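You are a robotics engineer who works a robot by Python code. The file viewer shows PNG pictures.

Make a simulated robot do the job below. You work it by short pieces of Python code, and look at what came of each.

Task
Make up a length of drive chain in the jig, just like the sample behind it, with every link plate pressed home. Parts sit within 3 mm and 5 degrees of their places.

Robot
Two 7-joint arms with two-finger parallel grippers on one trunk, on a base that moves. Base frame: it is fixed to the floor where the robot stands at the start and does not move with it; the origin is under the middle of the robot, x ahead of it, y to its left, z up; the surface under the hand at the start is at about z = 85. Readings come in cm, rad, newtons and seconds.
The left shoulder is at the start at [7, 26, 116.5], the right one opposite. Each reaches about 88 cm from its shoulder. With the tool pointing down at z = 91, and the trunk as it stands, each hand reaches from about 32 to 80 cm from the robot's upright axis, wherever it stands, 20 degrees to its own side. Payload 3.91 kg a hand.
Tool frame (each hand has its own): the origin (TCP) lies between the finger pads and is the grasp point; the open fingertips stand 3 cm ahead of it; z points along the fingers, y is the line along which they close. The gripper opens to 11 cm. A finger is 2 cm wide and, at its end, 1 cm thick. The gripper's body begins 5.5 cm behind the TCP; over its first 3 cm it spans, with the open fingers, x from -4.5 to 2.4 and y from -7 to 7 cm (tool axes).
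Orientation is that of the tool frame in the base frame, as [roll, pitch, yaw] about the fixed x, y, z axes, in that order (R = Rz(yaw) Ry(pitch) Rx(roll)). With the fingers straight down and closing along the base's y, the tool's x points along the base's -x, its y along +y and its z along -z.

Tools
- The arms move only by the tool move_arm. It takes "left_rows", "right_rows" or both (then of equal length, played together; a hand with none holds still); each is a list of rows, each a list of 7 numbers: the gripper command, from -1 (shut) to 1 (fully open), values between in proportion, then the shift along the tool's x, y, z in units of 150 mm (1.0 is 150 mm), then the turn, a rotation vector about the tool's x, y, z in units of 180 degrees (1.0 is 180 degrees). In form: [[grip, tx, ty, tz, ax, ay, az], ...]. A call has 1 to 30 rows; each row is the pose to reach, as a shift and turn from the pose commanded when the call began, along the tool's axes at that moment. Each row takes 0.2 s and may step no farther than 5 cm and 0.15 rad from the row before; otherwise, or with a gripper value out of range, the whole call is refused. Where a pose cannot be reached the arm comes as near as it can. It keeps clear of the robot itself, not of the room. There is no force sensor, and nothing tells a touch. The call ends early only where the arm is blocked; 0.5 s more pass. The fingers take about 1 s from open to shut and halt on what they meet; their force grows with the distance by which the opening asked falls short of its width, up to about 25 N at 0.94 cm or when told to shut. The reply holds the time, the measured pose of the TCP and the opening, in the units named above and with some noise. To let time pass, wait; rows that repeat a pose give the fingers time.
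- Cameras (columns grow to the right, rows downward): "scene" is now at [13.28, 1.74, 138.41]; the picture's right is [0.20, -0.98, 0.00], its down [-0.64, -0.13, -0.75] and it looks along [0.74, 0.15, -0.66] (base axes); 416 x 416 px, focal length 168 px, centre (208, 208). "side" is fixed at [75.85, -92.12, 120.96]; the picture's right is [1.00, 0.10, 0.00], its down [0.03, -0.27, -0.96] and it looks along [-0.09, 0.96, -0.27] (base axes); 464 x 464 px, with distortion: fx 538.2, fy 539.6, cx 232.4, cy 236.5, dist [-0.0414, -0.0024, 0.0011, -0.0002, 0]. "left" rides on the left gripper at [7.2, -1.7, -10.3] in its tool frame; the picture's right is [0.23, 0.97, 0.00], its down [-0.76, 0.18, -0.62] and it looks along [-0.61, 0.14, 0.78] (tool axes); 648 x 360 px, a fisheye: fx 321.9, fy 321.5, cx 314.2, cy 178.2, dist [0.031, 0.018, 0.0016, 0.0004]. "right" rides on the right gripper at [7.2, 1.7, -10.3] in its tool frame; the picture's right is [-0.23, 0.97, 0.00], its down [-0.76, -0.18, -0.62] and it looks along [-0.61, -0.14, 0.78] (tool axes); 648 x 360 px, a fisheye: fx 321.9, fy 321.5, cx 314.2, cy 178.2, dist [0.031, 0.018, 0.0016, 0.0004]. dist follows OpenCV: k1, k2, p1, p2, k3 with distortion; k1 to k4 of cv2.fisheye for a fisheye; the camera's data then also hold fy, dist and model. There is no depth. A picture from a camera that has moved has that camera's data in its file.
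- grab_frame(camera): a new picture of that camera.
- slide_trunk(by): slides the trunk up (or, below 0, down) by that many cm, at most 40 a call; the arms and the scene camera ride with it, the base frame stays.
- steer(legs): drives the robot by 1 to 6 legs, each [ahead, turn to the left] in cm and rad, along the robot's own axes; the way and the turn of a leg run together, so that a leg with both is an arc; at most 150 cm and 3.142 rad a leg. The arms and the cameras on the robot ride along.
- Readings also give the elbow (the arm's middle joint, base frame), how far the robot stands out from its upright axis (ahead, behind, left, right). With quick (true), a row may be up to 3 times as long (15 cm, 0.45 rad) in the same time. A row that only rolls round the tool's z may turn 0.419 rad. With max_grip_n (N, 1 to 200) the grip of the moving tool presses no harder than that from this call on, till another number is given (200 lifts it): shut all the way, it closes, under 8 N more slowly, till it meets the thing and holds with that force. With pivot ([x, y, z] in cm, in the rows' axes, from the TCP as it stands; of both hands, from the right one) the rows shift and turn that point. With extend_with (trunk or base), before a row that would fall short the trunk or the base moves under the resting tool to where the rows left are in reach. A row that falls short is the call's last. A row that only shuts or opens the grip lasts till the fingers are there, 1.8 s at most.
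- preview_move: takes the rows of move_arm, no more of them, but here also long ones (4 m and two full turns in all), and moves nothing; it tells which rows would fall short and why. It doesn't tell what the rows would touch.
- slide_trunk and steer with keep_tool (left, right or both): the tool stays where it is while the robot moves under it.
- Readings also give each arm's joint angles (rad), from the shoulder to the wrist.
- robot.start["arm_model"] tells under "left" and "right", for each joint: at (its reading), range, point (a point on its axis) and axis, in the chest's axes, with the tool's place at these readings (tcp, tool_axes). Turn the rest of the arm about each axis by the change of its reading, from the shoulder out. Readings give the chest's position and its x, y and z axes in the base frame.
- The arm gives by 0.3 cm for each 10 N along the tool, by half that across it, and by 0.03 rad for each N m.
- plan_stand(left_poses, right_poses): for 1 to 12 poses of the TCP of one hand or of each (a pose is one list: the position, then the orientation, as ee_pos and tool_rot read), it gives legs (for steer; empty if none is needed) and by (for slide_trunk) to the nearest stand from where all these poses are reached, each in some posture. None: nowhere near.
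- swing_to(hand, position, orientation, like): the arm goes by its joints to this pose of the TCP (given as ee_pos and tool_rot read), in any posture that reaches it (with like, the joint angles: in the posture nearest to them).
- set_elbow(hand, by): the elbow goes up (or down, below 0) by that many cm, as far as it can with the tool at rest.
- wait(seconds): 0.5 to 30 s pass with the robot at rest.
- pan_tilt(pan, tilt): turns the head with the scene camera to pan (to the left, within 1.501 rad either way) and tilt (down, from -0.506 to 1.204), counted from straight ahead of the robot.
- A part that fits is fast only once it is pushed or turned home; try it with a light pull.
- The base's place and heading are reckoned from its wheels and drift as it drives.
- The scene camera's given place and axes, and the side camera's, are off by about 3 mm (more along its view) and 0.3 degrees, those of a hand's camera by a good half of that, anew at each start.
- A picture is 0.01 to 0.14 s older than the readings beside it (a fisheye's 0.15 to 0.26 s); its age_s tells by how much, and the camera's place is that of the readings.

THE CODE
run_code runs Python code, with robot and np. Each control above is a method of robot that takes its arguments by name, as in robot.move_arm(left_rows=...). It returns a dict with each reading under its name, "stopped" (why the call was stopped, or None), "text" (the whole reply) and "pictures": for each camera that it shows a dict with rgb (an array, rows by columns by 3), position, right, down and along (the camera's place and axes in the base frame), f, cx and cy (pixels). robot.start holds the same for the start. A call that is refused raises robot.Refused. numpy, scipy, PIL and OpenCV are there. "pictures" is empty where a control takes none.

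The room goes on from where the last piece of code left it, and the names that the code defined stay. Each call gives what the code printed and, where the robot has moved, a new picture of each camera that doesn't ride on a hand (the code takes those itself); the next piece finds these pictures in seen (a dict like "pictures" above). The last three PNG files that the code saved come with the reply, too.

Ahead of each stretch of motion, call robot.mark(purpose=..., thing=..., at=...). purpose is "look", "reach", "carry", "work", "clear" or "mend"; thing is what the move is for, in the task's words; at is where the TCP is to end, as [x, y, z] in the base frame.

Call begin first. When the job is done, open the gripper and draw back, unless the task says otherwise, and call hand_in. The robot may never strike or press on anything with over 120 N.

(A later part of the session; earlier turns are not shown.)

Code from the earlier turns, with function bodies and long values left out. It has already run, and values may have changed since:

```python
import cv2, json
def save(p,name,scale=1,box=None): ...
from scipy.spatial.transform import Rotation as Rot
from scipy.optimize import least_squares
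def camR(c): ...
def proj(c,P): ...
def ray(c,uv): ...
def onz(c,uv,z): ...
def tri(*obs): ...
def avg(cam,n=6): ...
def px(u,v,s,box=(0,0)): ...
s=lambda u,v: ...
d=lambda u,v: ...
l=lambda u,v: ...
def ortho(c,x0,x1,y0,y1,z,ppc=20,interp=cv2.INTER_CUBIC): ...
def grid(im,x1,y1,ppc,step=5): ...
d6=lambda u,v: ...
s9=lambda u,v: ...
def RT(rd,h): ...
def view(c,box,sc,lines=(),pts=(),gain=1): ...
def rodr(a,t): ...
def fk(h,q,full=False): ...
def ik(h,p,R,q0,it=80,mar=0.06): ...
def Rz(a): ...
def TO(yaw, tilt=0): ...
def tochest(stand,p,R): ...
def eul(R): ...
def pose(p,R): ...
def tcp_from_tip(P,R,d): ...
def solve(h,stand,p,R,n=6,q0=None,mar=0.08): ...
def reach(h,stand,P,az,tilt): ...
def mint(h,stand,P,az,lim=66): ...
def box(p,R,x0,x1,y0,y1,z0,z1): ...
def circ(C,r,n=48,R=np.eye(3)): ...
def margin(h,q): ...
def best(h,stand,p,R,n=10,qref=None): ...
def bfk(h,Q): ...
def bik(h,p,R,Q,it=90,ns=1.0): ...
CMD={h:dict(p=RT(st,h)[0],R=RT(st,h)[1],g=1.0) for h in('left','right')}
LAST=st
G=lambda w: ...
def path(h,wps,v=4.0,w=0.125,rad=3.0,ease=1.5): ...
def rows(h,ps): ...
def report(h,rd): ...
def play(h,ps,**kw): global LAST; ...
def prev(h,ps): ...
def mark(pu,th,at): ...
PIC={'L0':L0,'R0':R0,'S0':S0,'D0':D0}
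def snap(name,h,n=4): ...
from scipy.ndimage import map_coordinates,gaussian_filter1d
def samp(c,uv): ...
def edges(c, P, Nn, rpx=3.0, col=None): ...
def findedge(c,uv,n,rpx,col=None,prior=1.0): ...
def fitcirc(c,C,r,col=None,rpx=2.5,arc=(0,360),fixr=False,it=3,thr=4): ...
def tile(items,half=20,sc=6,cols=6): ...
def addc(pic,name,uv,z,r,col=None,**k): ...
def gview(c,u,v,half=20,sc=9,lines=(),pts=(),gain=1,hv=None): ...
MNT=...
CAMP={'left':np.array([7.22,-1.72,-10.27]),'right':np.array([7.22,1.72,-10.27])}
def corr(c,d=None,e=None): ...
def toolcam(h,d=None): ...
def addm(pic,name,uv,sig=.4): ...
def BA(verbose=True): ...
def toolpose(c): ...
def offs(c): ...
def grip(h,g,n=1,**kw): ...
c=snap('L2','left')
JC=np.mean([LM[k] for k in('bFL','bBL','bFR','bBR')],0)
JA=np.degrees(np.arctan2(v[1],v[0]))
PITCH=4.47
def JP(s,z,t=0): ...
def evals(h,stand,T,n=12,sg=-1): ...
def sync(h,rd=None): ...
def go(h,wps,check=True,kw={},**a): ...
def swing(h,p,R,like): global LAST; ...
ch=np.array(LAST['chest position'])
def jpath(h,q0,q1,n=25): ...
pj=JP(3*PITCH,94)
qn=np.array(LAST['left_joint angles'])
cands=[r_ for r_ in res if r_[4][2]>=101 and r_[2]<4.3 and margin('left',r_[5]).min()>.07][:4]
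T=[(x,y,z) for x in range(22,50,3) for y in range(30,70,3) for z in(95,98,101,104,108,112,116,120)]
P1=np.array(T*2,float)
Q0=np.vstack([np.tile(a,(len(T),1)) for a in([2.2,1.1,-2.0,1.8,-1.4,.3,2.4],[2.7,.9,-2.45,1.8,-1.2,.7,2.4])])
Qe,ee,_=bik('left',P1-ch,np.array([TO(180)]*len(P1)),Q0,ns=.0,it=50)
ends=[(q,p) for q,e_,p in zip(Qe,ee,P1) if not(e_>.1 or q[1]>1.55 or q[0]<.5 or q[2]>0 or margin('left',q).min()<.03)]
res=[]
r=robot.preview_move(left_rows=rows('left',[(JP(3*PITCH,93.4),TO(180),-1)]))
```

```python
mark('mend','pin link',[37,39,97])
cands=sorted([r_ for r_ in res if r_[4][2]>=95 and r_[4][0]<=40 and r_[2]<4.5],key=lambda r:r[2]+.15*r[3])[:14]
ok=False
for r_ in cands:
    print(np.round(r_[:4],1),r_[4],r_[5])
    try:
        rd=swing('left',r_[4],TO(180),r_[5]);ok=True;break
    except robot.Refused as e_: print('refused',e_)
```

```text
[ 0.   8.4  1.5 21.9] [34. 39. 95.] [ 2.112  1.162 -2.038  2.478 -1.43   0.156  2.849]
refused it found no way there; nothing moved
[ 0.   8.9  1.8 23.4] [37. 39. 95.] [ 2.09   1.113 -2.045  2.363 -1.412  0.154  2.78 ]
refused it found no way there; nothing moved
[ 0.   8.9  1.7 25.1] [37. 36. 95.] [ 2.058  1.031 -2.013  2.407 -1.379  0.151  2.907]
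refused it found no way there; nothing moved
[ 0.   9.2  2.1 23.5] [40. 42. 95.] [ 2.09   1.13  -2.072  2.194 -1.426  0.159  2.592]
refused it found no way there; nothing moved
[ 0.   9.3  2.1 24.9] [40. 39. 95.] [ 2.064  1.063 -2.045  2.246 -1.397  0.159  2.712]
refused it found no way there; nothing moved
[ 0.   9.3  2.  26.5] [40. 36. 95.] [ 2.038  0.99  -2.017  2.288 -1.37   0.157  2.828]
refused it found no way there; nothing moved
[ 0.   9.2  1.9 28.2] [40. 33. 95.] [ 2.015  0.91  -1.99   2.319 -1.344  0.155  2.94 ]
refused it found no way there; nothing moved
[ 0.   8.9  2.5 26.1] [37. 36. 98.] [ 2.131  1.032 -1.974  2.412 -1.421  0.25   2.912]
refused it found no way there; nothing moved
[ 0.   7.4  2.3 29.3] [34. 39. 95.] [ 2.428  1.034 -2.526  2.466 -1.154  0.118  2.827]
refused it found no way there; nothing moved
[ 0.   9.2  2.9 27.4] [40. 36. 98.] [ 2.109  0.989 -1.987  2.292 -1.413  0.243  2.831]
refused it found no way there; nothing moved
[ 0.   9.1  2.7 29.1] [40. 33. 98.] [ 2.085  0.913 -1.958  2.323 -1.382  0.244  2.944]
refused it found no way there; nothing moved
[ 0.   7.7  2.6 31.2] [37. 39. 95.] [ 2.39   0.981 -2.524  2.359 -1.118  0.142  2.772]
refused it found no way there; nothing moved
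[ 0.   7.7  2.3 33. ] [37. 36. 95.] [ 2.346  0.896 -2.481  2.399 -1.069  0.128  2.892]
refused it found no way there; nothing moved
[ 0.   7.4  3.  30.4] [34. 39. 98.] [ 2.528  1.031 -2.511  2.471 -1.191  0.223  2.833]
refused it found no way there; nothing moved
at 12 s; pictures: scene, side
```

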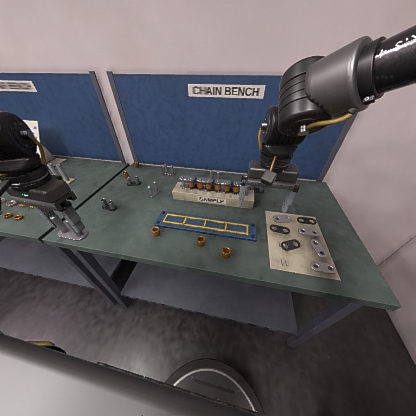

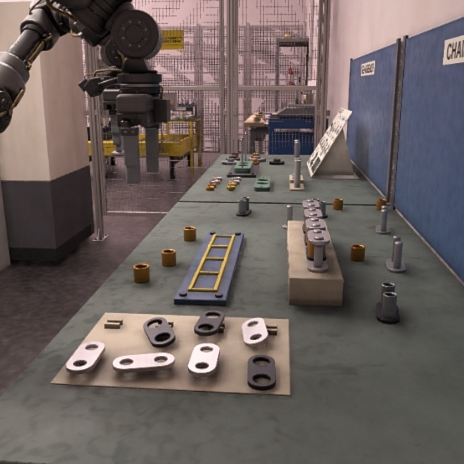

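```python
T=[(x,y,z,az) for x in(46,52,58) for y in(22,28,34,42) for z in(99,104,110) for az in(180,150)]
P1=np.array([t[:3] for t in T],float)
Qe,ee,_=bik('left',P1-ch,np.array([TO(t[3]) for t in T]),np.tile([2.1,.6,-2.1,1.7,-1.2,.4,2.4],(len(T),1)),ns=1,it=60)
res=[]
for q,e_,t in zip(Qe,ee,T):
    if e_>.1 or margin('left',q).min()<.15: continue
    dev,sink,tl,*_=jpath('left',qn,q,13);res.append((0,dev,sink,tl,t,q))
res.sort(key=lambda r:r[2]+.1*r[3]);ok=False
mark('mend','pin link',[52,28,100])
for r_ in res[:12]:
    print(np.round(r_[:4],1),r_[4],r_[5])
    try:
        rd=swing('left',r_[4][:3],TO(r_[4][3]),r_[5]);ok=True;break
    except robot.Refused as e_: print('refused',e_)
```

```text
[ 0.   8.7  2.6 42.4] (46, 22, 99, 150) [ 2.159  0.515 -2.123  2.103 -1.112  0.318  2.567]
refused it found no way there; nothing moved
[ 0.   8.9  3.5 38.8] (46, 28, 99, 150) [ 2.186  0.66  -2.172  2.107 -1.161  0.31   2.413]
refused it found no way there; nothing moved
[ 0.   9.3  4.2 35.2] (46, 34, 99, 180) [ 2.207  0.801 -2.205  2.072 -1.234  0.304  2.754]
refused it found no way there; nothing moved
[ 0.   9.3  4.2 35.5] (46, 34, 99, 150) [ 2.217  0.796 -2.221  2.072 -1.222  0.306  2.232]
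refused it found no way there; nothing moved
[ 0.   9.5  5.  31.8] (46, 42, 99, 180) [ 2.258  0.952 -2.279  1.964 -1.313  0.303  2.484]
refused it found no way there; nothing moved
[ 0.   9.5  5.  31.9] (46, 42, 99, 150) [ 2.262  0.951 -2.285  1.964 -1.31   0.304  1.961]
refused it found no way there; nothing moved
[ 0.   9.8  4.1 44.7] (52, 22, 99, 150) [ 2.117  0.452 -2.156  1.848 -1.125  0.381  2.385]
refused it found no way there; nothing moved
[ 0.  10.1  4.8 40.8] (52, 28, 99, 180) [ 2.115  0.59  -2.156  1.846 -1.198  0.359  2.762]
refused it found no way there; nothing moved
[ 0.  10.   4.9 41.6] (52, 28, 99, 150) [ 2.136  0.579 -2.195  1.85  -1.163  0.369  2.247]
refused it found no way there; nothing moved
[ 0.   8.4  4.7 44.3] (46, 22, 104, 150) [ 2.281  0.51  -2.123  2.082 -1.124  0.449  2.549]
refused it found no way there; nothing moved
[ 0.  10.3  5.6 38.4] (52, 34, 99, 180) [ 2.145  0.7   -2.215  1.813 -1.225  0.357  2.605]
refused it found no way there; nothing moved
[ 0.  10.2  5.6 38.7] (52, 34, 99, 150) [ 2.154  0.695 -2.233  1.815 -1.21   0.362  2.085]
refused it found no way there; nothing moved
at 12 s; pictures: scene, side
```

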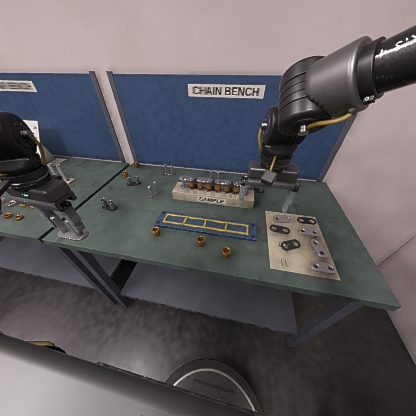

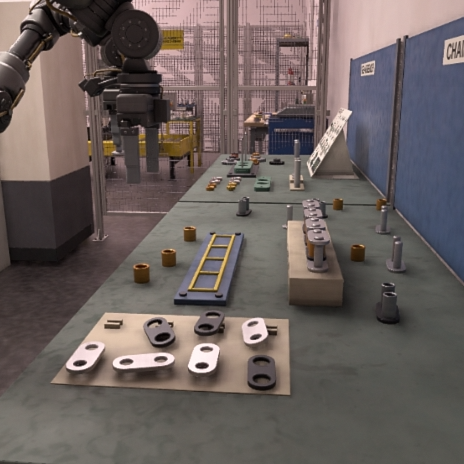

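```python
qe=[r_ for r_ in res if r_[4]==(46,34,99,180)][0][5]
def qpose(h,q):
    p,R=fk(h,q);B=np.array(LAST['chest axes']).T;return B@p+np.array(LAST['chest position']),B@R
mark('mend','pin link',[46,34,99])
for f_ in(.75,.6,.5,.35,.25):
    q=qn+(qe-qn)*f_;p,R=qpose('left',q);print(f_,q,p,R[:,2])
    try:
        rd=swing('left',p,R,q);break
    except robot.Refused as e_: print('refused',e_)
```

```text
0.75 [ 1.621  1.159 -1.551  2.135 -1.23   0.38   2.714] [41.067 30.79  94.775] [-0.074 -0.472 -0.878]
refused it found no way there; nothing moved
0.6 [ 1.27   1.374 -1.16   2.172 -1.227  0.425  2.689] [38.336 35.117 95.208] [ 0.011 -0.575 -0.818]
refused it found no way there; nothing moved
0.5 [ 1.036  1.517 -0.898  2.197 -1.225  0.456  2.673] [36.239 39.175 96.467] [ 0.078 -0.562 -0.823]
left t 15.3 stopped None p [36.24 39.24 96.4 ] err [ 0.001  0.065 -0.067] rot err [ 0.005  0.    -0.002] w 5.95 q [ 0.92  1.51 -0.77  2.2  -1.24  0.45  2.67] chest z 116.65
at 15 s; pictures: scene, side
```

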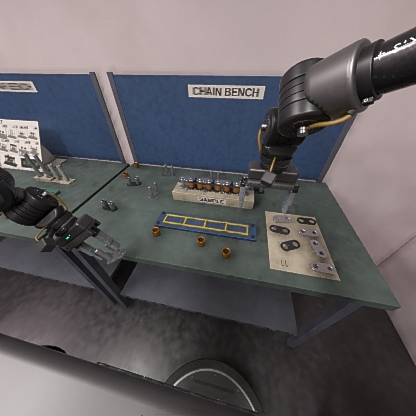

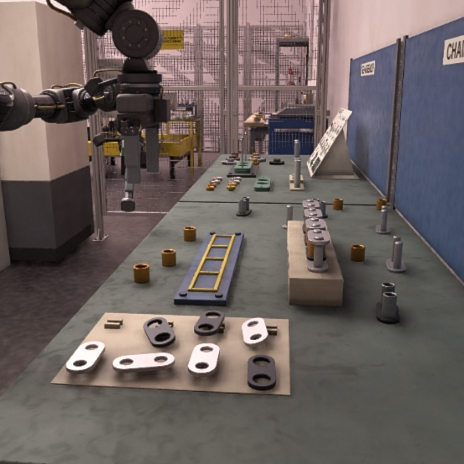

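```python
qn=np.array(LAST['left_joint angles'])
T=[(55,27,100),(50,29,102),(46,31,104),(42,34,106),(38,36,108),(36,37,112)]
Qe,ee,_=bik('left',np.array(T,float)-ch,np.array([TO(180)]*len(T)),np.tile([2.1,.6,-2.1,1.7,-1.2,.4,2.4],(len(T),1)),ns=1,it=60)
ok=False
for t,q in zip(T,Qe):
    dev,sink,tl,pp,*_=jpath('left',qn,q,13);print(t,q,round(dev,1),round(sink,1))
    if sink>1.5: continue
    mark('mend','pin link',t)
    try:
        rd=swing('left',t,TO(180),q);ok=True;break
    except robot.Refused as e_: print('refused',e_)
if ok:
    mark('carry','pin link',JP(3*PITCH,91.7))
    go('left',[dict(p=JP(3*PITCH,96.5,-2),R=TO(JA+90)),dict(p=JP(3*PITCH,93.4),v=2.5)])
    c=snap('L3','left');print(offs(c));save(c,'a.png',2)
```

```text
(55, 27, 100) [ 2.109  0.517 -2.17   1.705 -1.199  0.417  2.697] 7.5 2.4
(50, 29, 102) [ 2.213  0.627 -2.174  1.922 -1.212  0.41   2.784] 7.2 1.1
left t 18.2 stopped None p [ 49.88  29.07 102.05] err [-0.12  0.07  0.05] rot err [-0.003 -0.003 -0.004] w 5.95 q [ 2.2   0.64 -2.15  1.92 -1.23  0.4   2.78] chest z 116.48
left t 19.8 stopped None p [61.42 26.67 93.27] err [-0.013  0.098 -0.13 ] rot err [ 0.     0.    -0.001] w 5.95 q [ 1.91  0.4  -2.18  1.37 -1.17  0.4   2.53] chest z 116.46
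(array([-0.217, -0.085,  0.03 ]), array([-0.003,  0.001, -0.003]))
at 20 s; pictures: scene, side, a.png
```

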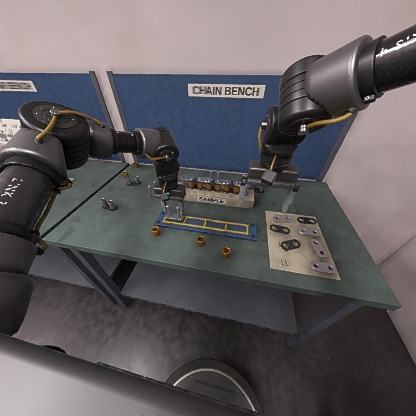

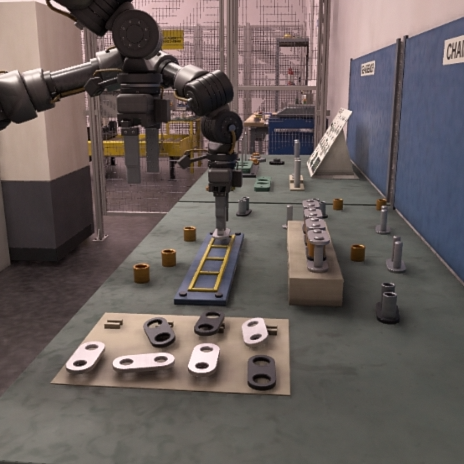

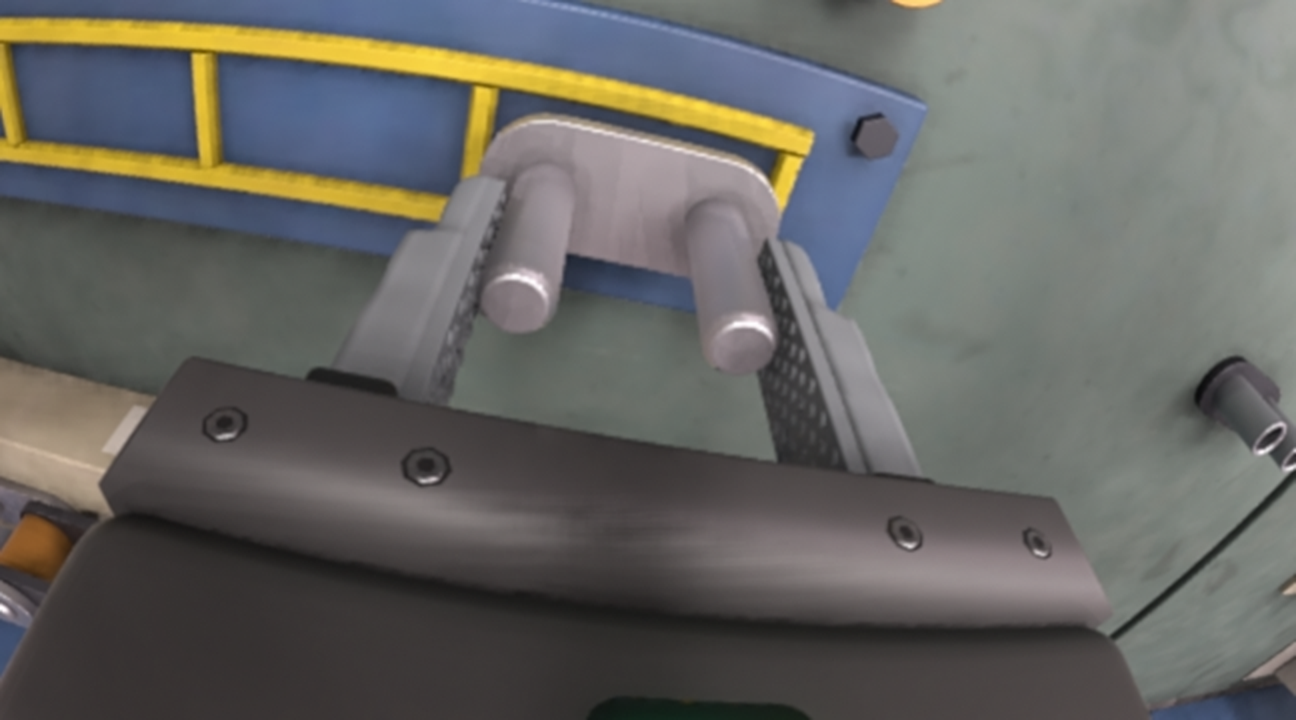

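```python
def fuse(c):
    h=c['hand']
    if h not in MNT or c.get('fused'): return c
    pc,Rc=toolpose(c);pr,Rr=RT(c['rd'],h)
    if c.get('cmd'): pm,Rm,wm=c['cmd']['p'],c['cmd']['R'],.4
    else: pm,Rm,wm=pr,Rr,0
    w=np.array([.18,.42,wm]);w/=w.sum()
    p=w@np.array([pc,pr,pm]);R=Rot.from_matrix(np.array([Rc,Rr,Rm])).mean(w).as_matrix()
    c['raw']={k:c[k] for k in('position','right','down','along')};c['tp']=p;c['tR']=R
    c['position']=p+R@CAMP[h];c['right'],c['down'],c['along']=MNT[h]@R.T;c['fused']=True;return c
for k in PIC: fuse(PIC[k])
c=corr(PIC['L3'])
save(grid(ortho(c,55,68,4,37,86.5,44),68,37,44,1),'a.png')
save(view(corr(PIC['L3']),(70,10,260,110),7.5),'b.png')
D3=avg('side',8);D3['hand']='side';PIC['D3']=D3
save(view(D3,(170,205,260,310),9),'c.png')
```

```text
at 20 s; pictures: a.png, b.png, c.png
```

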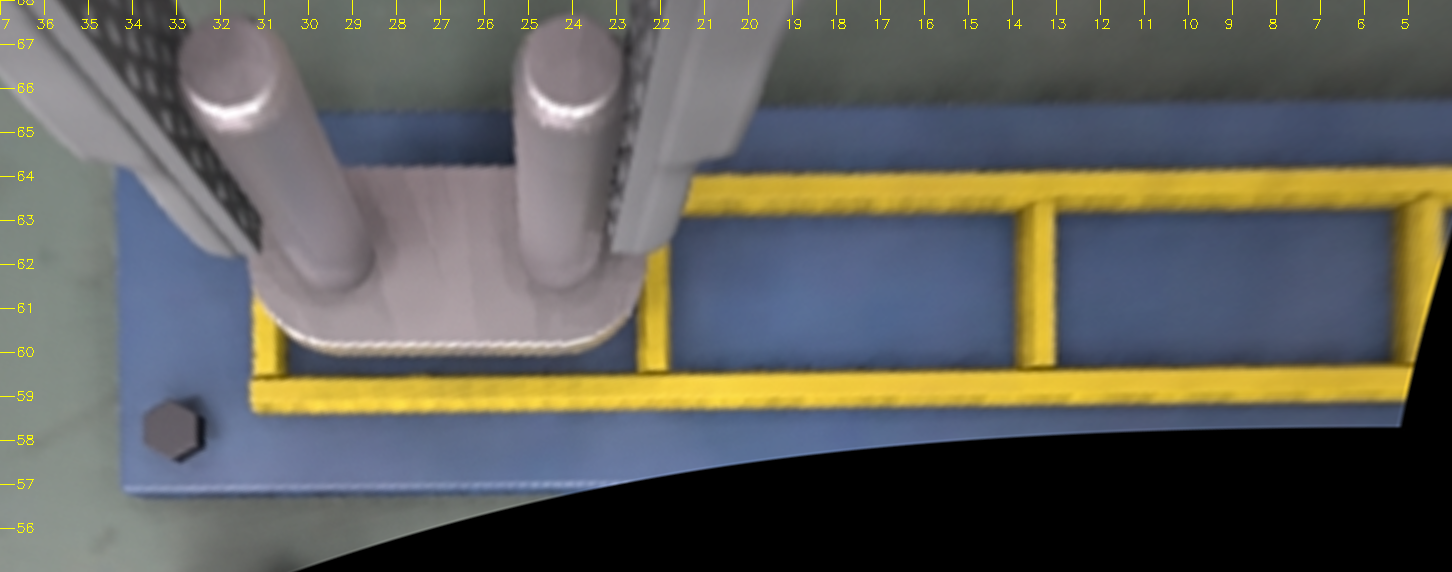

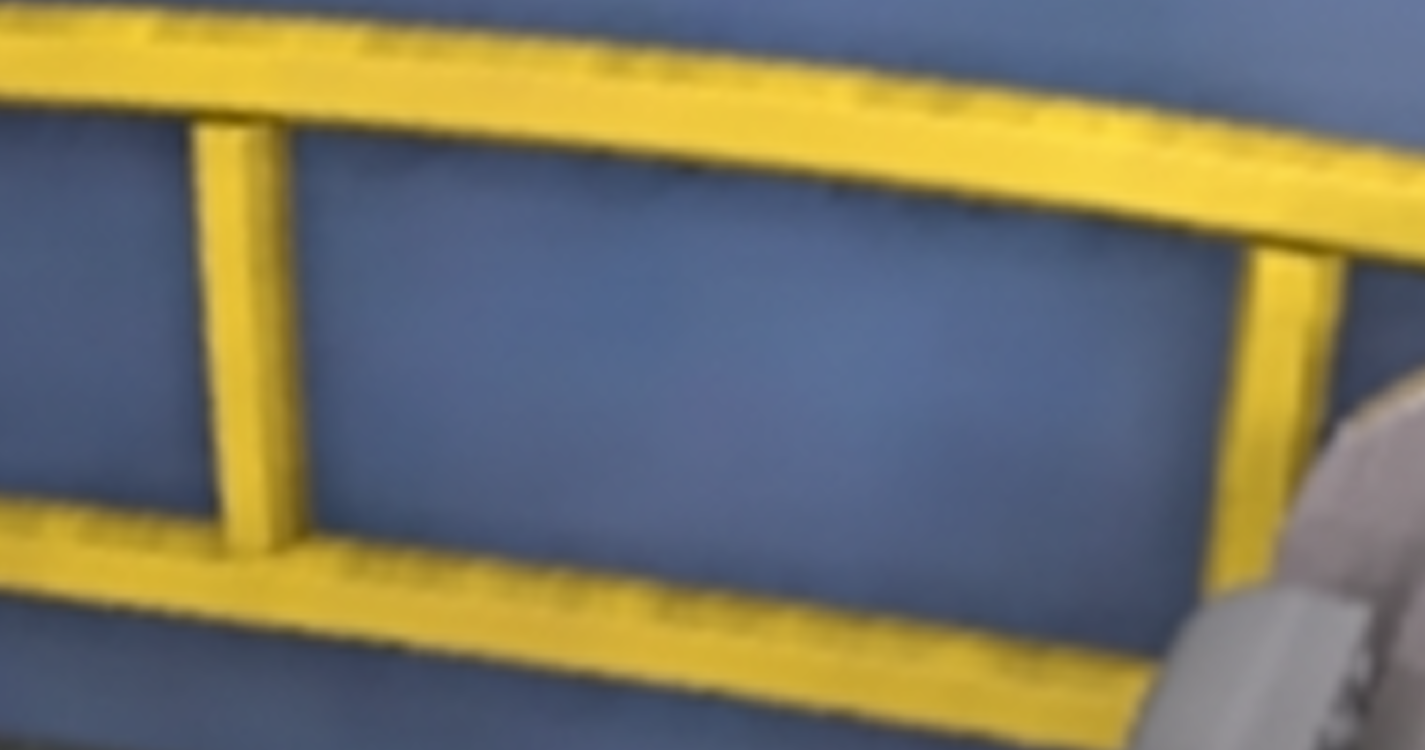

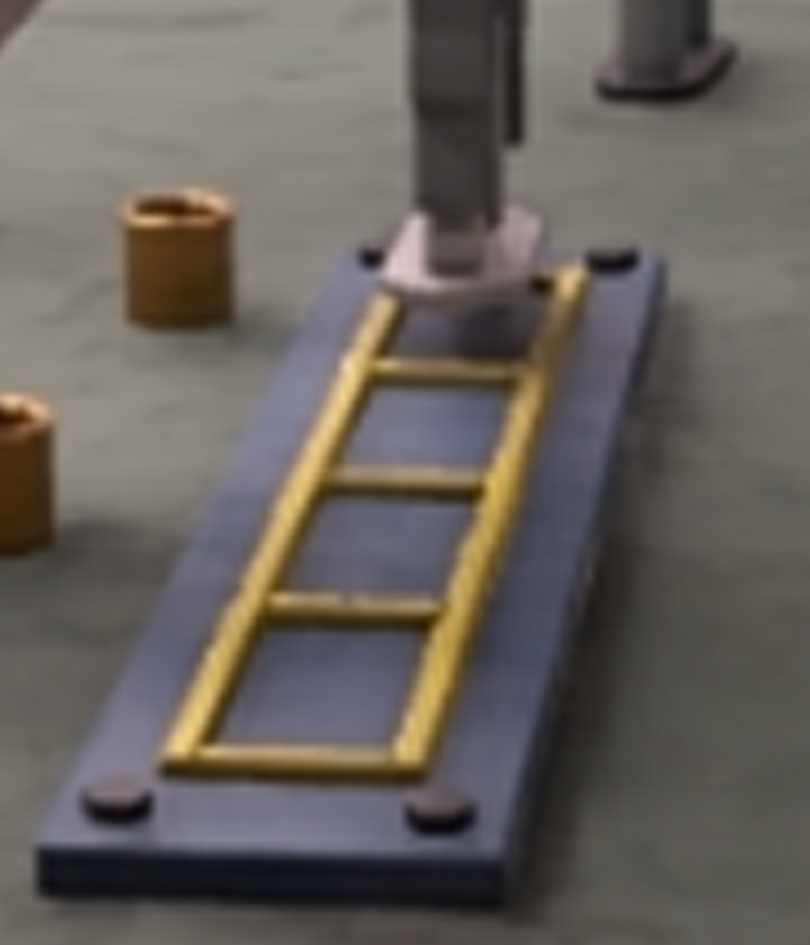

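```python
DIM=dict(pitch=4.47,pw=1.8,pt=.5,pr=.74,ph=5.85,pc=.13,br=1.05,bi=.82,bh=4.35,rr=1.45,ri=1.12,rh=3.0,ho=.8,hi=1.1,ja=2.2,jw=.35,jd=.35,jh1=.2,jh2=.45,bev=.06)
def o_circ(y,r,n=36,inw=False):
    t=np.linspace(0,2*np.pi,n,endpoint=False)+.05;e=np.stack([np.cos(t),np.sin(t)],1);return np.array([0,y])+r*e,(-e if inw else e)
def o_stad(a,r):
    t=np.linspace(0,np.pi,22);e=np.stack([np.cos(t),np.sin(t)],1);s=np.linspace(-a,a,14)[1:-1];o=np.ones_like(s)
    return np.vstack([[0,a]+r*e,[0,-a]-r*e,np.stack([r*o,s],1),np.stack([-r*o,s],1)]),np.vstack([e,-e,np.stack([o,0*o],1),np.stack([-o,0*o],1)])
def ring(ol,prof,tag,n0=(0,-1),n1=(0,1)):
    xy,nn=ol;prof=np.array(prof,float);d=np.diff(prof,axis=0);fn=[np.array(n0,float)]+[np.array([a[1],-a[0]])/np.hypot(*a) for a in d]+[np.array(n1,float)];out=[]
    for i,(dr,z) in enumerate(prof):
        P=np.c_[xy+nn*dr,np.full(len(xy),z)];Tt=np.c_[-nn[:,1],nn[:,0],0*nn[:,0]]
        N0=np.c_[nn*fn[i][0],np.full(len(xy),fn[i][1])];N1=np.c_[nn*fn[i+1][0],np.full(len(xy),fn[i+1][1])]
        out.append((P,Tt,N0,N1,[tag+str(i)]*len(xy)))
    return out
def sides(y,r,z0,z1,cl,tag,n=14):
    d=cl[:2]-[0,y];D=np.linalg.norm(d);a0=np.arctan2(d[1],d[0]);da=np.arccos(min(.999,r/D));out=[]
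    for sg in(-1,1):
        a=a0+sg*da;e=np.array([np.cos(a),np.sin(a),0]);tn=np.array([-e[1],e[0],0]);z=np.linspace(z0,z1,n)
        P=np.array([0,y,0])+r*e+np.outer(z,[0,0,1]);out.append((P,np.tile([0,0,1.],(n,1)),np.tile(e+.1*tn,(n,1)),np.tile(e-.1*tn,(n,1)),[tag]*n))
    return out
def geom(ty,D,cl):
    a=D['pitch']/2;b=D['bev'];g=[]
    if ty in('pin','bush','op','ip'): g+=ring(o_stad(a,D['pw']),[(-b,0),(0,b),(0,D['pt']-b),(-b,D['pt'])],'plate')
    if ty=='pin':
        for y in(-a,a): g+=ring(o_circ(y,D['pr']),[(0,D['ph']-D['pc']),(-D['pc'],D['ph'])],'top',n0=(1,0))+sides(y,D['pr'],D['pt']+.3,D['ph']-.3,cl,'side')
    if ty=='bush':
        for y in(-a,a): g+=ring(o_circ(y,D['br']),[(0,D['bh']-b),(-b,D['bh'])],'top',n0=(1,0))+sides(y,D['br'],D['pt']+.3,D['bh']-.2,cl,'side')+ring(o_circ(y,D['bi'],inw=True),[(0,D['bh'])],'hole',n0=(1,0))
    if ty=='rol': g+=ring(o_circ(0,D['rr'],48),[(-b,0),(0,b),(0,D['rh']-b),(-b,D['rh'])],'out')+sides(0,D['rr'],.2,D['rh']-.2,cl,'side')+ring(o_circ(0,D['ri'],48,True),[(0,0),(0,D['rh']-b),(-b,D['rh'])],'hole')
    if ty in('op','ip'):
        for y in(-a,a): g+=ring(o_circ(y,D['ho'] if ty=='op' else D['hi'],inw=True),[(-b,0),(0,b),(0,D['pt']-b),(-b,D['pt'])],'hole')
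    if ty=='jig':
        p=D['pitch'];s=np.concatenate([np.linspace(-3.5,3.5,16)+k*p for k in(-3,-1,1,3)]);o=np.ones_like(s);u=np.linspace(-1.3,1.3,9);ou=np.ones_like(u)
        for sg in(-1,1):
            for x in(-D['ja'],D['ja']): g+=ring((np.stack([(x+sg*D['jw'])*o,s],1),np.stack([sg*o,0*o],1)),[(0,0),(0,D['jh1']),(-D['jw']*.8,D['jh2'])],'rail')
            for k in(-4,-2,0,2,4): g+=ring((np.stack([u,(k*p+sg*D['jd'])*ou],1),np.stack([0*ou,sg*ou],1)),[(0,0),(0,D['jh1']),(-D['jd']*.8,D['jh2'])],'div')
    return [np.concatenate([x[i] for x in g]) for i in range(5)]
def inside(ty,X,D,m=-.04):
    a=D['pitch']/2;x,y,z=X[...,0],X[...,1],X[...,2];rp=np.hypot(x,np.abs(y)-a);zz=lambda h:(z>-m)&(z<h+m)
    if ty=='rol': r=np.hypot(x,y);return (r<D['rr']+m)&(r>D['ri']-m)&zz(D['rh'])
    if ty=='jig': return np.zeros(x.shape,bool)
    pl=(np.hypot(x,np.maximum(np.abs(y)-a,0))<D['pw']+m)&zz(D['pt'])
    if ty=='pin': return pl|((rp<D['pr']+m)&zz(D['ph']-.05))
    if ty=='bush': return (pl|((rp<D['br']+m)&zz(D['bh'])))&(rp>D['bi']-m)
    return pl&(rp>(D['ho'] if ty=='op' else D['hi'])-m)
BODY={'left':np.array([(48,240),(93,174),(122,178),(124,172),(170,184),(200,195),(410,229),(490,236),(530,244),(560,305),(585,360),(0,360),(0,335),(52,258)],np.float32)}
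BODY['right']=np.array([(70,320),(100,245),(135,250),(480,196),(520,184),(556,180),(580,260),(620,360),(55,360)],np.float32)
def infing(X,w,m=.12):
    x,y,z=np.abs(X[...,0]),np.abs(X[...,1])-w/2,X[...,2];return (x<1+m)&(y>-m+.06)&(z<2.9+m)&(y<np.where(z>.6,1.0,1.7)+m)
def samples(c,ob,others,D,tags=None,crease=()):
    R,t=ob['R'],ob['t'];cl=R.T@(c['position']-t);P,Tt,N0,N1,tg=geom(ob['ty'],D,cl);V=cl-P
    f0=(N0*V).sum(1)>0;f1=(N1*V).sum(1)>0;ok=(f0!=f1)|(f0&f1&np.isin(tg,list(crease)))
    if tags: ok&=np.array([any(s.startswith(k) for k in tags) for s in tg])
    idx=np.where(ok)[0];W_=P[idx]@R.T+t;uv=proj(c,W_);H,Wd=c['rgb'].shape[:2]
    k=(uv[:,0]>4)&(uv[:,0]<Wd-5)&(uv[:,1]>4)&(uv[:,1]<H-5)&((W_-c['position'])@c['along']>0)
    if c['hand'] in BODY: k&=np.array([cv2.pointPolygonTest(BODY[c['hand']],(float(a),float(b)),True)<-2 for a,b in uv],bool)
    idx=idx[k];W_=W_[k]
    if not len(idx): return idx,W_,W_,tg[idx],W_
    d=c['position']-W_;L=np.linalg.norm(d,axis=1)[:,None];d/=L;X=W_[:,None]+d[:,None]*np.r_[np.arange(.1,8,.1),np.arange(8,30,.25)][None,:,None];occ=inside(ob['ty'],(X-t)@R,D).any(1)
    for o in others:
        if o is not ob and np.linalg.norm(o['t']-t)<40: occ|=inside(o['ty'],(X[:,2:]-o['t'])@o['R'],D,o.get('m',.03)).any(1)
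    if 'tp' in c: occ|=(infing((X-c['tp'])@c['tR'],c['rd'][c['hand']+'_grip_width'])&(np.linalg.norm(X-W_[:,None],axis=2)<L)).any(1)
    idx=idx[~occ];return idx,W_[~occ],Tt[idx]@R.T,tg[idx],(N0+N1)[idx]@R.T
def measure(c,ob,others,D,rpx,tags=None,crease=(),thr=3):
    idx,W_,Tw,tg,Nw=samples(c,ob,others,D,tags,crease)
    if not len(idx): return idx,np.zeros((0,2)),np.zeros((0,2)),np.zeros(0)
    uv=proj(c,W_);t2=proj(c,W_+.01*Tw)-uv;n=np.stack([t2[:,1],-t2[:,0]],1);n/=np.linalg.norm(n,axis=1)[:,None]+1e-12
    n*=np.sign(((proj(c,W_+.01*Nw)-uv)*n).sum(1)+1e-12)[:,None]
    if ob['ty']=='jig':
        q,m=findedge(c,uv,n,rpx,(-.66,-.5,.56));a=samp(c,(q-1.5*n)[:,None])[:,0];b=samp(c,(q+2.5*n)[:,None])[:,0]
        k=(m>10)&(a[:,0]>a[:,2]+50)&(b[:,2]>b[:,0]+5)
    else: q,m=findedge(c,uv,n,rpx,None,.6);k=m>thr
    return idx[k],q[k],n[k],np.sqrt(np.clip(m[k]/14,0,1))
def OB(ty,t,ang=90,R=None): return dict(ty=ty,t=np.array(t,float),R=Rz(ang-90) if R is None else R)
def ang(o): return np.degrees(np.arctan2(o['R'][1,1],o['R'][0,1]))
def moved(o,x):
    n=dict(o);n['R']=Rot.from_rotvec(x[3:]).as_matrix()@o['R'];pv=o['R']@np.array([0,0,o.get('pv',0)]);n['t']=o['t']+x[:3]+pv-n['R']@np.array([0,0,o.get('pv',0)]);return n
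def wcam(c,e):
    o=dict(c);Rr=Rot.from_rotvec(e[3:]).as_matrix();pv=c.get('tp',c['position']);o['position']=pv+e[:3]+Rr@(c['position']-pv)
    o['right'],o['down'],o['along']=camR(c)@Rr.T
    if 'tp' in c: o['tp']=pv+e[:3];o['tR']=Rr@c['tR']
    return o
def fit(cams,obs,pairs,osig={},csig={},dsig={},rpx=(4,2,1.5),occl=(),crease=(),verbose=True):
    # cams, obs: dicts; pairs: (cam, ob[, tags]); *sig: prior sigmas of what is free
    keys=[('o',k,np.array(v,float)) for k,v in osig.items()]+[('c',k,np.array(v,float)) for k,v in csig.items()]+[('d',k,np.array([v],float)) for k,v in dsig.items()]
    sig=np.concatenate([k[2] for k in keys]);fr=sig>0;x=np.zeros(fr.sum())
    def un(x):
        f=np.zeros(len(sig));f[fr]=x*sig[fr];O=dict(obs);C=dict(cams);D=dict(DIM);i=0
        for ty,k,s in keys:
            v=f[i:i+len(s)];i+=len(s)
            if ty=='o':O[k]=moved(obs[k],v)
            elif ty=='c':C[k]=wcam(cams[k],v)
            else:D[k]=DIM[k]+v[0]
        return O,C,D,f
    for r_ in rpx:
        O,C,D,_=un(x);M=[]
        for pr in pairs:
            ck,ok=pr[:2];oth=[O[p[1]] for p in pairs if p[0]==ck]+list(occl)
            m=measure(C[ck],O[ok],oth,D,r_,pr[2] if len(pr)>2 else None,crease);cl=O[ok]['R'].T@(C[ck]['position']-O[ok]['t'])
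            M.append((ck,ok,m,cl,geom(O[ok]['ty'],D,cl)[0][m[0]]))
        def res(x,parts=False):
            O,C,D,_=un(x);out=[]
            for ck,ok,(idx,q,n,w),cl,P in M:
                if not len(idx): out.append(np.zeros(0));continue
                if dsig: P=geom(O[ok]['ty'],D,cl)[0][idx]
                e=((proj(C[ck],P@O[ok]['R'].T+O[ok]['t'])-q)*n).sum(1)
                if parts: out.append(e)
                else: s_=.35 if r_<3 else .8;out.append(np.sign(e)*w*np.sqrt(np.log1p((e/s_)**2))*.6)
            return out if parts else np.concatenate(out+[x])
        o=least_squares(res,x,diff_step=None,max_nfev=15);x=o.x
    O,C,D,f=un(x);sd=np.zeros(len(sig));sd[fr]=np.sqrt(np.diag(np.linalg.inv(o.jac.T@o.jac)))*sig[fr]
    if verbose:
        print(' | '.join('%s/%s n=%d med=%.2f'%(m[0],m[1],len(e),np.median(np.abs(e)) if len(e) else -1) for m,e in zip(M,res(x,True))));i=0
        for ty,k,s in keys:
            v=f[i:i+len(s)];u=sd[i:i+len(s)];i+=len(s)
            if ty=='o': print(' ',k,'t',O[k]['t'],'ang %.2f'%ang(O[k]),'up',O[k]['R'][:,2],'moved',v[:3],'sd',u[:3])
            elif ty=='c': print('  cam',k,v,'sd',u[:3])
            else: print('  %s=%.3f(%.3f)'%(k,D[k],u[0]),end='')
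    return O,C,D
def overlay(c,obs,box,sc,D=None,gain=1,occl=(),crease=()):
    pts=[samples(c,o,list(obs)+list(occl),D or DIM,None,crease)[1] for o in obs];im=view(c,box,sc,gain=gain)
    x0,y0=int(round(box[0])),int(round(box[1]))
    for P in pts:
        if len(P):
            for u,v in proj(c,P): cv2.circle(im,(int(((u-x0)*sc+(sc-1)/2)*16),int(((v-y0)*sc+(sc-1)/2)*16)),20,(255,0,0),-1,cv2.LINE_AA,4)
    return im
JIG=OB('jig',[JC[0],JC[1],86.2],JA)
cams={k:corr(PIC[k]) for k in('L0','R0','L3','D3')}
CS=[.06,.06,.06,.002,.002,.002]
O,C,D=fit(cams,{'jig':JIG},[(k,'jig') for k in cams],{'jig':[.2,.2,.1,0,0,.01]},{'L0':np.array(CS)*1.5,'R0':np.array(CS)*2,'L3':CS,'D3':[.1,.1,.1,.001,.001,.001]},dict(pitch=.03,ja=.1,jw=.1,jd=.1,jh1=.1,jh2=.1))
save(overlay(C['L3'],[O['jig']],(0,0,470,130),3,D),'a.png')
```

```text
L0/jig n=256 med=0.11 | R0/jig n=310 med=0.12 | L3/jig n=198 med=0.13 | D3/jig n=153 med=0.13
  jig t [61.536 13.238 86.134] ang 90.58 up [0. 0. 1.] moved [ 0.013  0.076 -0.066] sd [0.051 0.051 0.058]
  cam L0 [-0.022 -0.032 -0.129  0.003  0.003  0.001] sd [0.066 0.065 0.073]
  cam R0 [-0.006  0.07  -0.068 -0.001 -0.     0.002] sd [0.077 0.081 0.081]
  cam L3 [-0.001  0.005  0.116 -0.002  0.001 -0.002] sd [0.047 0.047 0.046]
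  cam D3 [ 0.031 -0.044 -0.052 -0.001 -0.    -0.   ] sd [0.078 0.097 0.084]
  pitch=4.447(0.009)  ja=2.268(0.006)  jw=0.356(0.006)  jd=0.326(0.008)  jh1=0.322(0.027)  jh2=0.518(0.080)
at 20 s; pictures: a.png
```

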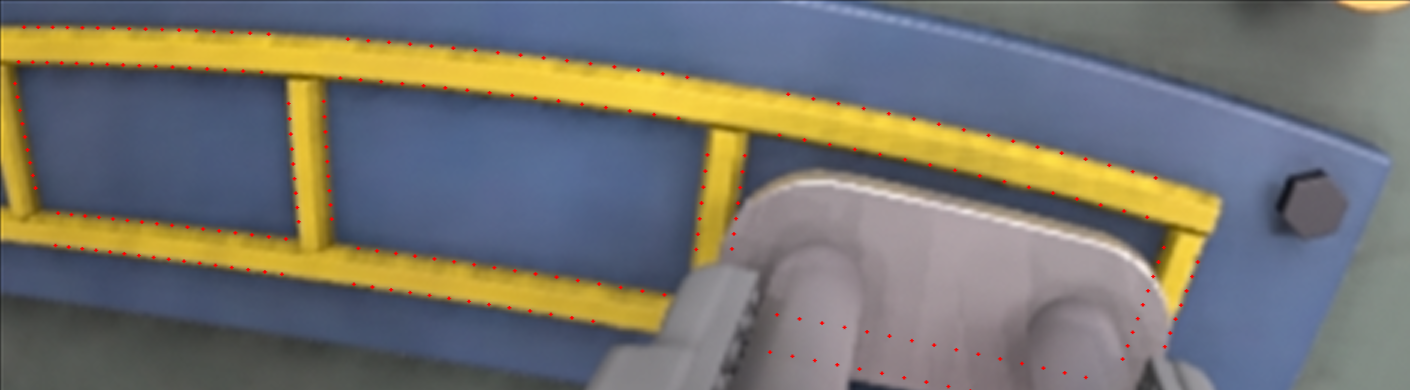

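```python
DIM.update(D);DIM['pitch']=4.445;JIG=O['jig'];PITCH=4.445
cams={k:corr(PIC[k]) for k in('L0','L1','L2','L3','D3')};cams['L3']=C['L3'];cams['L0']=C['L0'];cams['D3']=C['D3']
obs={'A0':OB('pin',[49.32,63.83,85],70.8),'A2':OB('pin',[49.35,63.83,85],70.9),'A3':OB('pin',JP(3*4.47,87.9),JA)}
O2,C2,D2=fit(cams,obs,[('L0','A0'),('L1','A0'),('L2','A2'),('L3','A3'),('D3','A3',['plate'])],{'A0':[.2,.2,.1,0,0,.02],'A2':[.2,.2,.1,.005,.005,.02],'A3':[.2,.2,.2,.01,.01,.02]},{'L1':CS,'L2':CS},dict(pw=.1,pt=.1,pr=.05,ph=.15,pc=.05))
save(np.hstack([overlay(C2['L1'],[O2['A0']],(250,15,380,115),5,D2)[:500],overlay(C2['L3'],[O2['A3']],(230,45,400,195),5,D2)[:500]]),'a.png')
save(overlay(C2['L3'],[O2['A3']],(230,45,400,195),7,D2),'b.png')
```

```text
L0/A0 n=154 med=0.25 | L1/A0 n=140 med=0.41 | L2/A2 n=114 med=0.24 | L3/A3 n=115 med=0.30 | D3/A3 n=60 med=0.21
  A0 t [49.29  63.964 85.201] ang 70.72 up [0. 0. 1.] moved [-0.03   0.134  0.201] sd [0.014 0.04  0.049]
  A2 t [49.294 63.81  85.205] ang 71.17 up [-0.001  0.     1.   ] moved [-0.056 -0.02   0.205] sd [0.06  0.059 0.058]
  A3 t [61.307 26.615 88.23 ] ang 90.45 up [0.    0.003 1.   ] moved [-0.125  0.043  0.33 ] sd [0.013 0.012 0.028]
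  cam L1 [-0.071  0.119  0.004  0.002  0.003 -0.   ] sd [0.027 0.041 0.046]
  cam L2 [ 0.005  0.002 -0.074  0.     0.    -0.   ] sd [0.057 0.057 0.052]
  pw=1.773(0.010)  pt=0.414(0.045)  pr=0.771(0.004)  ph=5.615(0.054)  pc=0.156(0.048)
at 20 s; pictures: a.png, b.png
```

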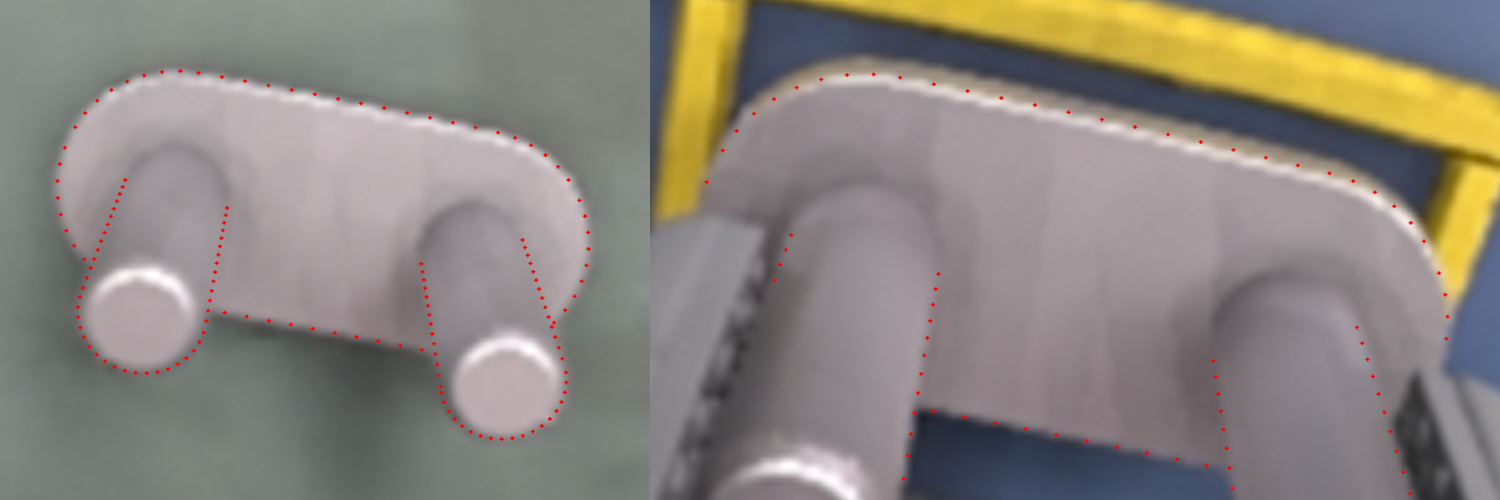

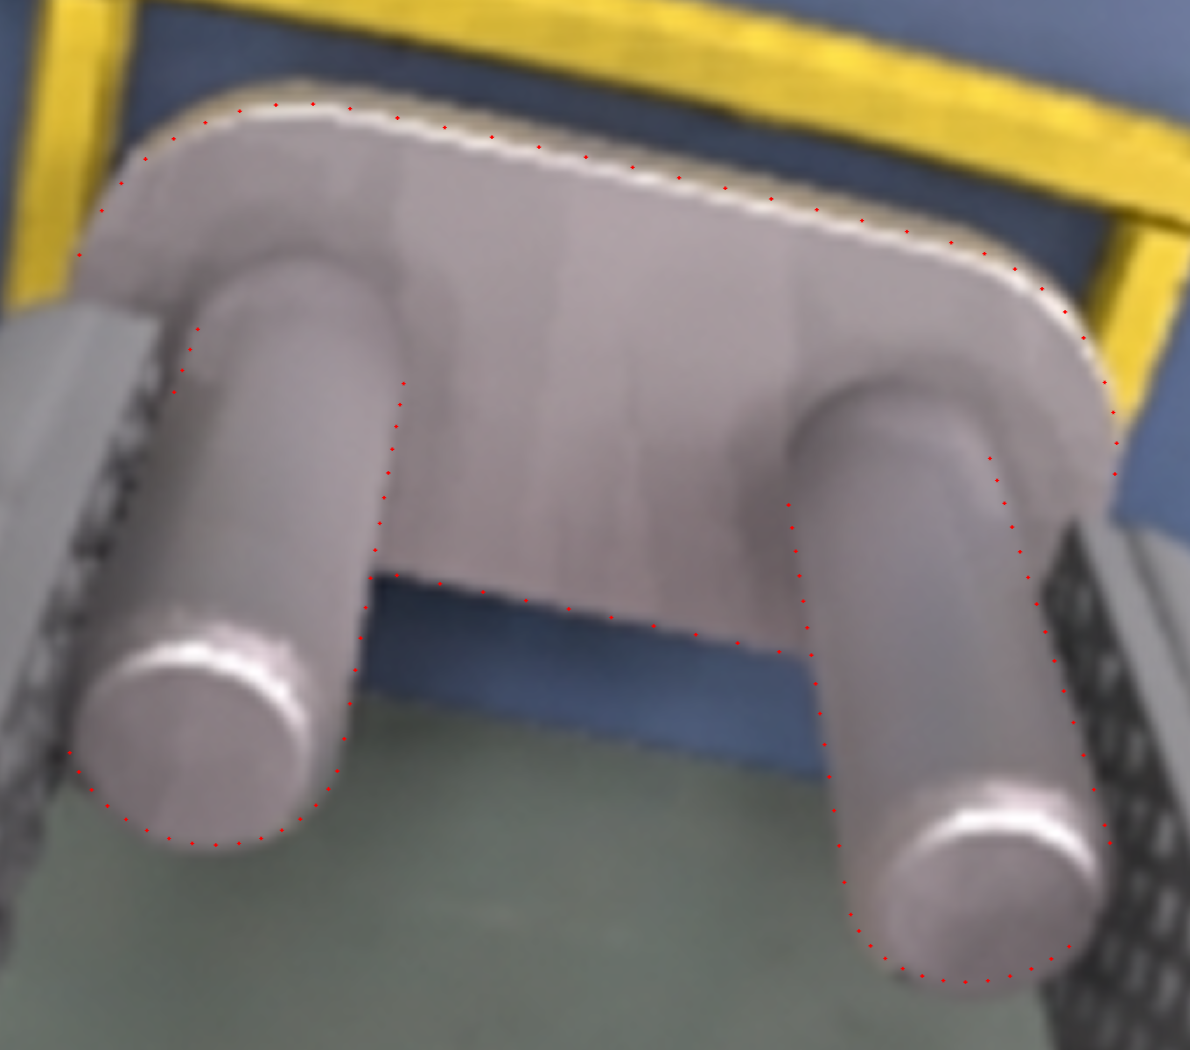

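```python
def findouter(c,uv,n,rpx,frac=.35,thr=3):
    s=np.arange(-rpx-1,rpx+1.01,.125);I=samp(c,uv[:,None]+n[:,None]*s[None,:,None])
    m=np.linalg.norm(gaussian_filter1d(I,4,axis=1,order=1)*8,axis=2);m[:,:7]=np.minimum(m[:,:7],m[:,:7]);pk=(m>np.roll(m,1,1))&(m>=np.roll(m,-1,1));pk[:,:8]=False;pk[:,-8:]=False
    mx=np.where(pk,m,0).max(1,keepdims=True);pk&=(m>frac*mx)&(m>thr)
    j=np.where(pk,np.arange(len(s)),-1).max(1);i=np.arange(len(uv))
    return uv+n*s[j][:,None],np.where(j>=0,m[i,j],0)
def measure(c,ob,others,D,rpx,tags=None,crease=(),thr=3):
    idx,W_,Tw,tg,Nw=samples(c,ob,others,D,tags,crease)
    if not len(idx): return idx,np.zeros((0,2)),np.zeros((0,2)),np.zeros(0)
    uv=proj(c,W_);t2=proj(c,W_+.01*Tw)-uv;n=np.stack([t2[:,1],-t2[:,0]],1);n/=np.linalg.norm(n,axis=1)[:,None]+1e-12
    n*=np.sign(((proj(c,W_+.01*Nw)-uv)*n).sum(1)+1e-12)[:,None]
    if ob['ty']=='jig':
        q,m=findedge(c,uv,n,rpx,(-.66,-.5,.56));a=samp(c,(q-1.5*n)[:,None])[:,0];b=samp(c,(q+2.5*n)[:,None])[:,0]
        k=(m>10)&(a[:,0]>a[:,2]+50)&(b[:,2]>b[:,0]+5)
    else: q,m=findouter(c,uv,n,rpx,ob.get('frac',.35),thr);k=m>thr
    w=np.sqrt(np.clip(m/14,0,1))
    if ob['ty'] in('pin',): w[tg=='plate1']*=.4
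    return idx[k],q[k],n[k],w[k]
DIM.update(pw=1.78,pt=.5,pr=.77,ph=5.83,pc=.15)
obs={'A0':OB('pin',[49.29,63.95,85],70.8),'A2':OB('pin',[49.3,63.83,85],70.9),'A3':OB('pin',[61.33,26.6,88.0],90.45)}
O2,C2,D2=fit(cams,obs,[('L0','A0'),('L1','A0'),('L2','A2'),('L3','A3'),('D3','A3',['plate'])],{'A0':[.2,.2,.03,0,0,.02],'A2':[.2,.2,.03,.005,.005,.02],'A3':[.2,.2,.2,.01,.01,.02]},{'L1':CS,'L2':CS},dict(pw=.1,pt=.1,pr=.05,ph=.15,pc=.05),rpx=(3,2,1.5))
save(np.hstack([overlay(C2['L1'],[O2['A0']],(250,15,380,165),5,D2),overlay(C2['L3'],[O2['A3']],(230,45,400,195),5,D2)]),'a.png')
def intool(o,c): return dict(o,t=c['tR'].T@(o['t']-c['tp']),R=c['tR'].T@o['R'])
for k,kk in(('A2','L2'),('A3','L3')):
    o=intool(O2[k],C2[kk]);print(o['t'],o['R'][:,2],o['R'][:,1])
print(O2['A3']['t'],JIG['t']+JIG['R']@[0,3*PITCH,0],C2['L3']['tp'],CMD['left']['p'])
```

```text
L0/A0 n=152 med=0.26 | L1/A0 n=137 med=0.38 | L2/A2 n=118 med=0.25 | L3/A3 n=117 med=0.25 | D3/A3 n=59 med=0.93
  A0 t [49.263 63.898 84.999] ang 70.51 up [0. 0. 1.] moved [-0.027 -0.052 -0.001] sd [0.014 0.034 0.027]
  A2 t [49.259 63.823 85.017] ang 70.33 up [-0.    -0.002  1.   ] moved [-0.041 -0.007  0.017] sd [0.061 0.059 0.028]
  A3 t [61.222 26.604 88.142] ang 89.88 up [-0.     0.002  1.   ] moved [-0.108  0.004  0.142] sd [0.017 0.01  0.035]
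  cam L1 [-0.035  0.054  0.039  0.001  0.002  0.   ] sd [0.026 0.037 0.044]
  cam L2 [ 0.004  0.001 -0.069 -0.     0.     0.   ] sd [0.057 0.057 0.04 ]
  pw=1.800(0.012)  pt=0.605(0.050)  pr=0.772(0.003)  ph=5.880(0.056)  pc=0.144(0.048)[0.147 0.008 5.357] [ 0.  0. -1.] [-0.009  1.     0.   ]
[0.161 0.012 5.325] [ 0.001  0.    -1.   ] [-0.006  1.     0.   ]
[61.222 26.604 88.142] [61.4   26.572 86.134] [61.387 26.603 93.467] [61.433 26.572 93.4  ]
at 20 s; pictures: a.png
```

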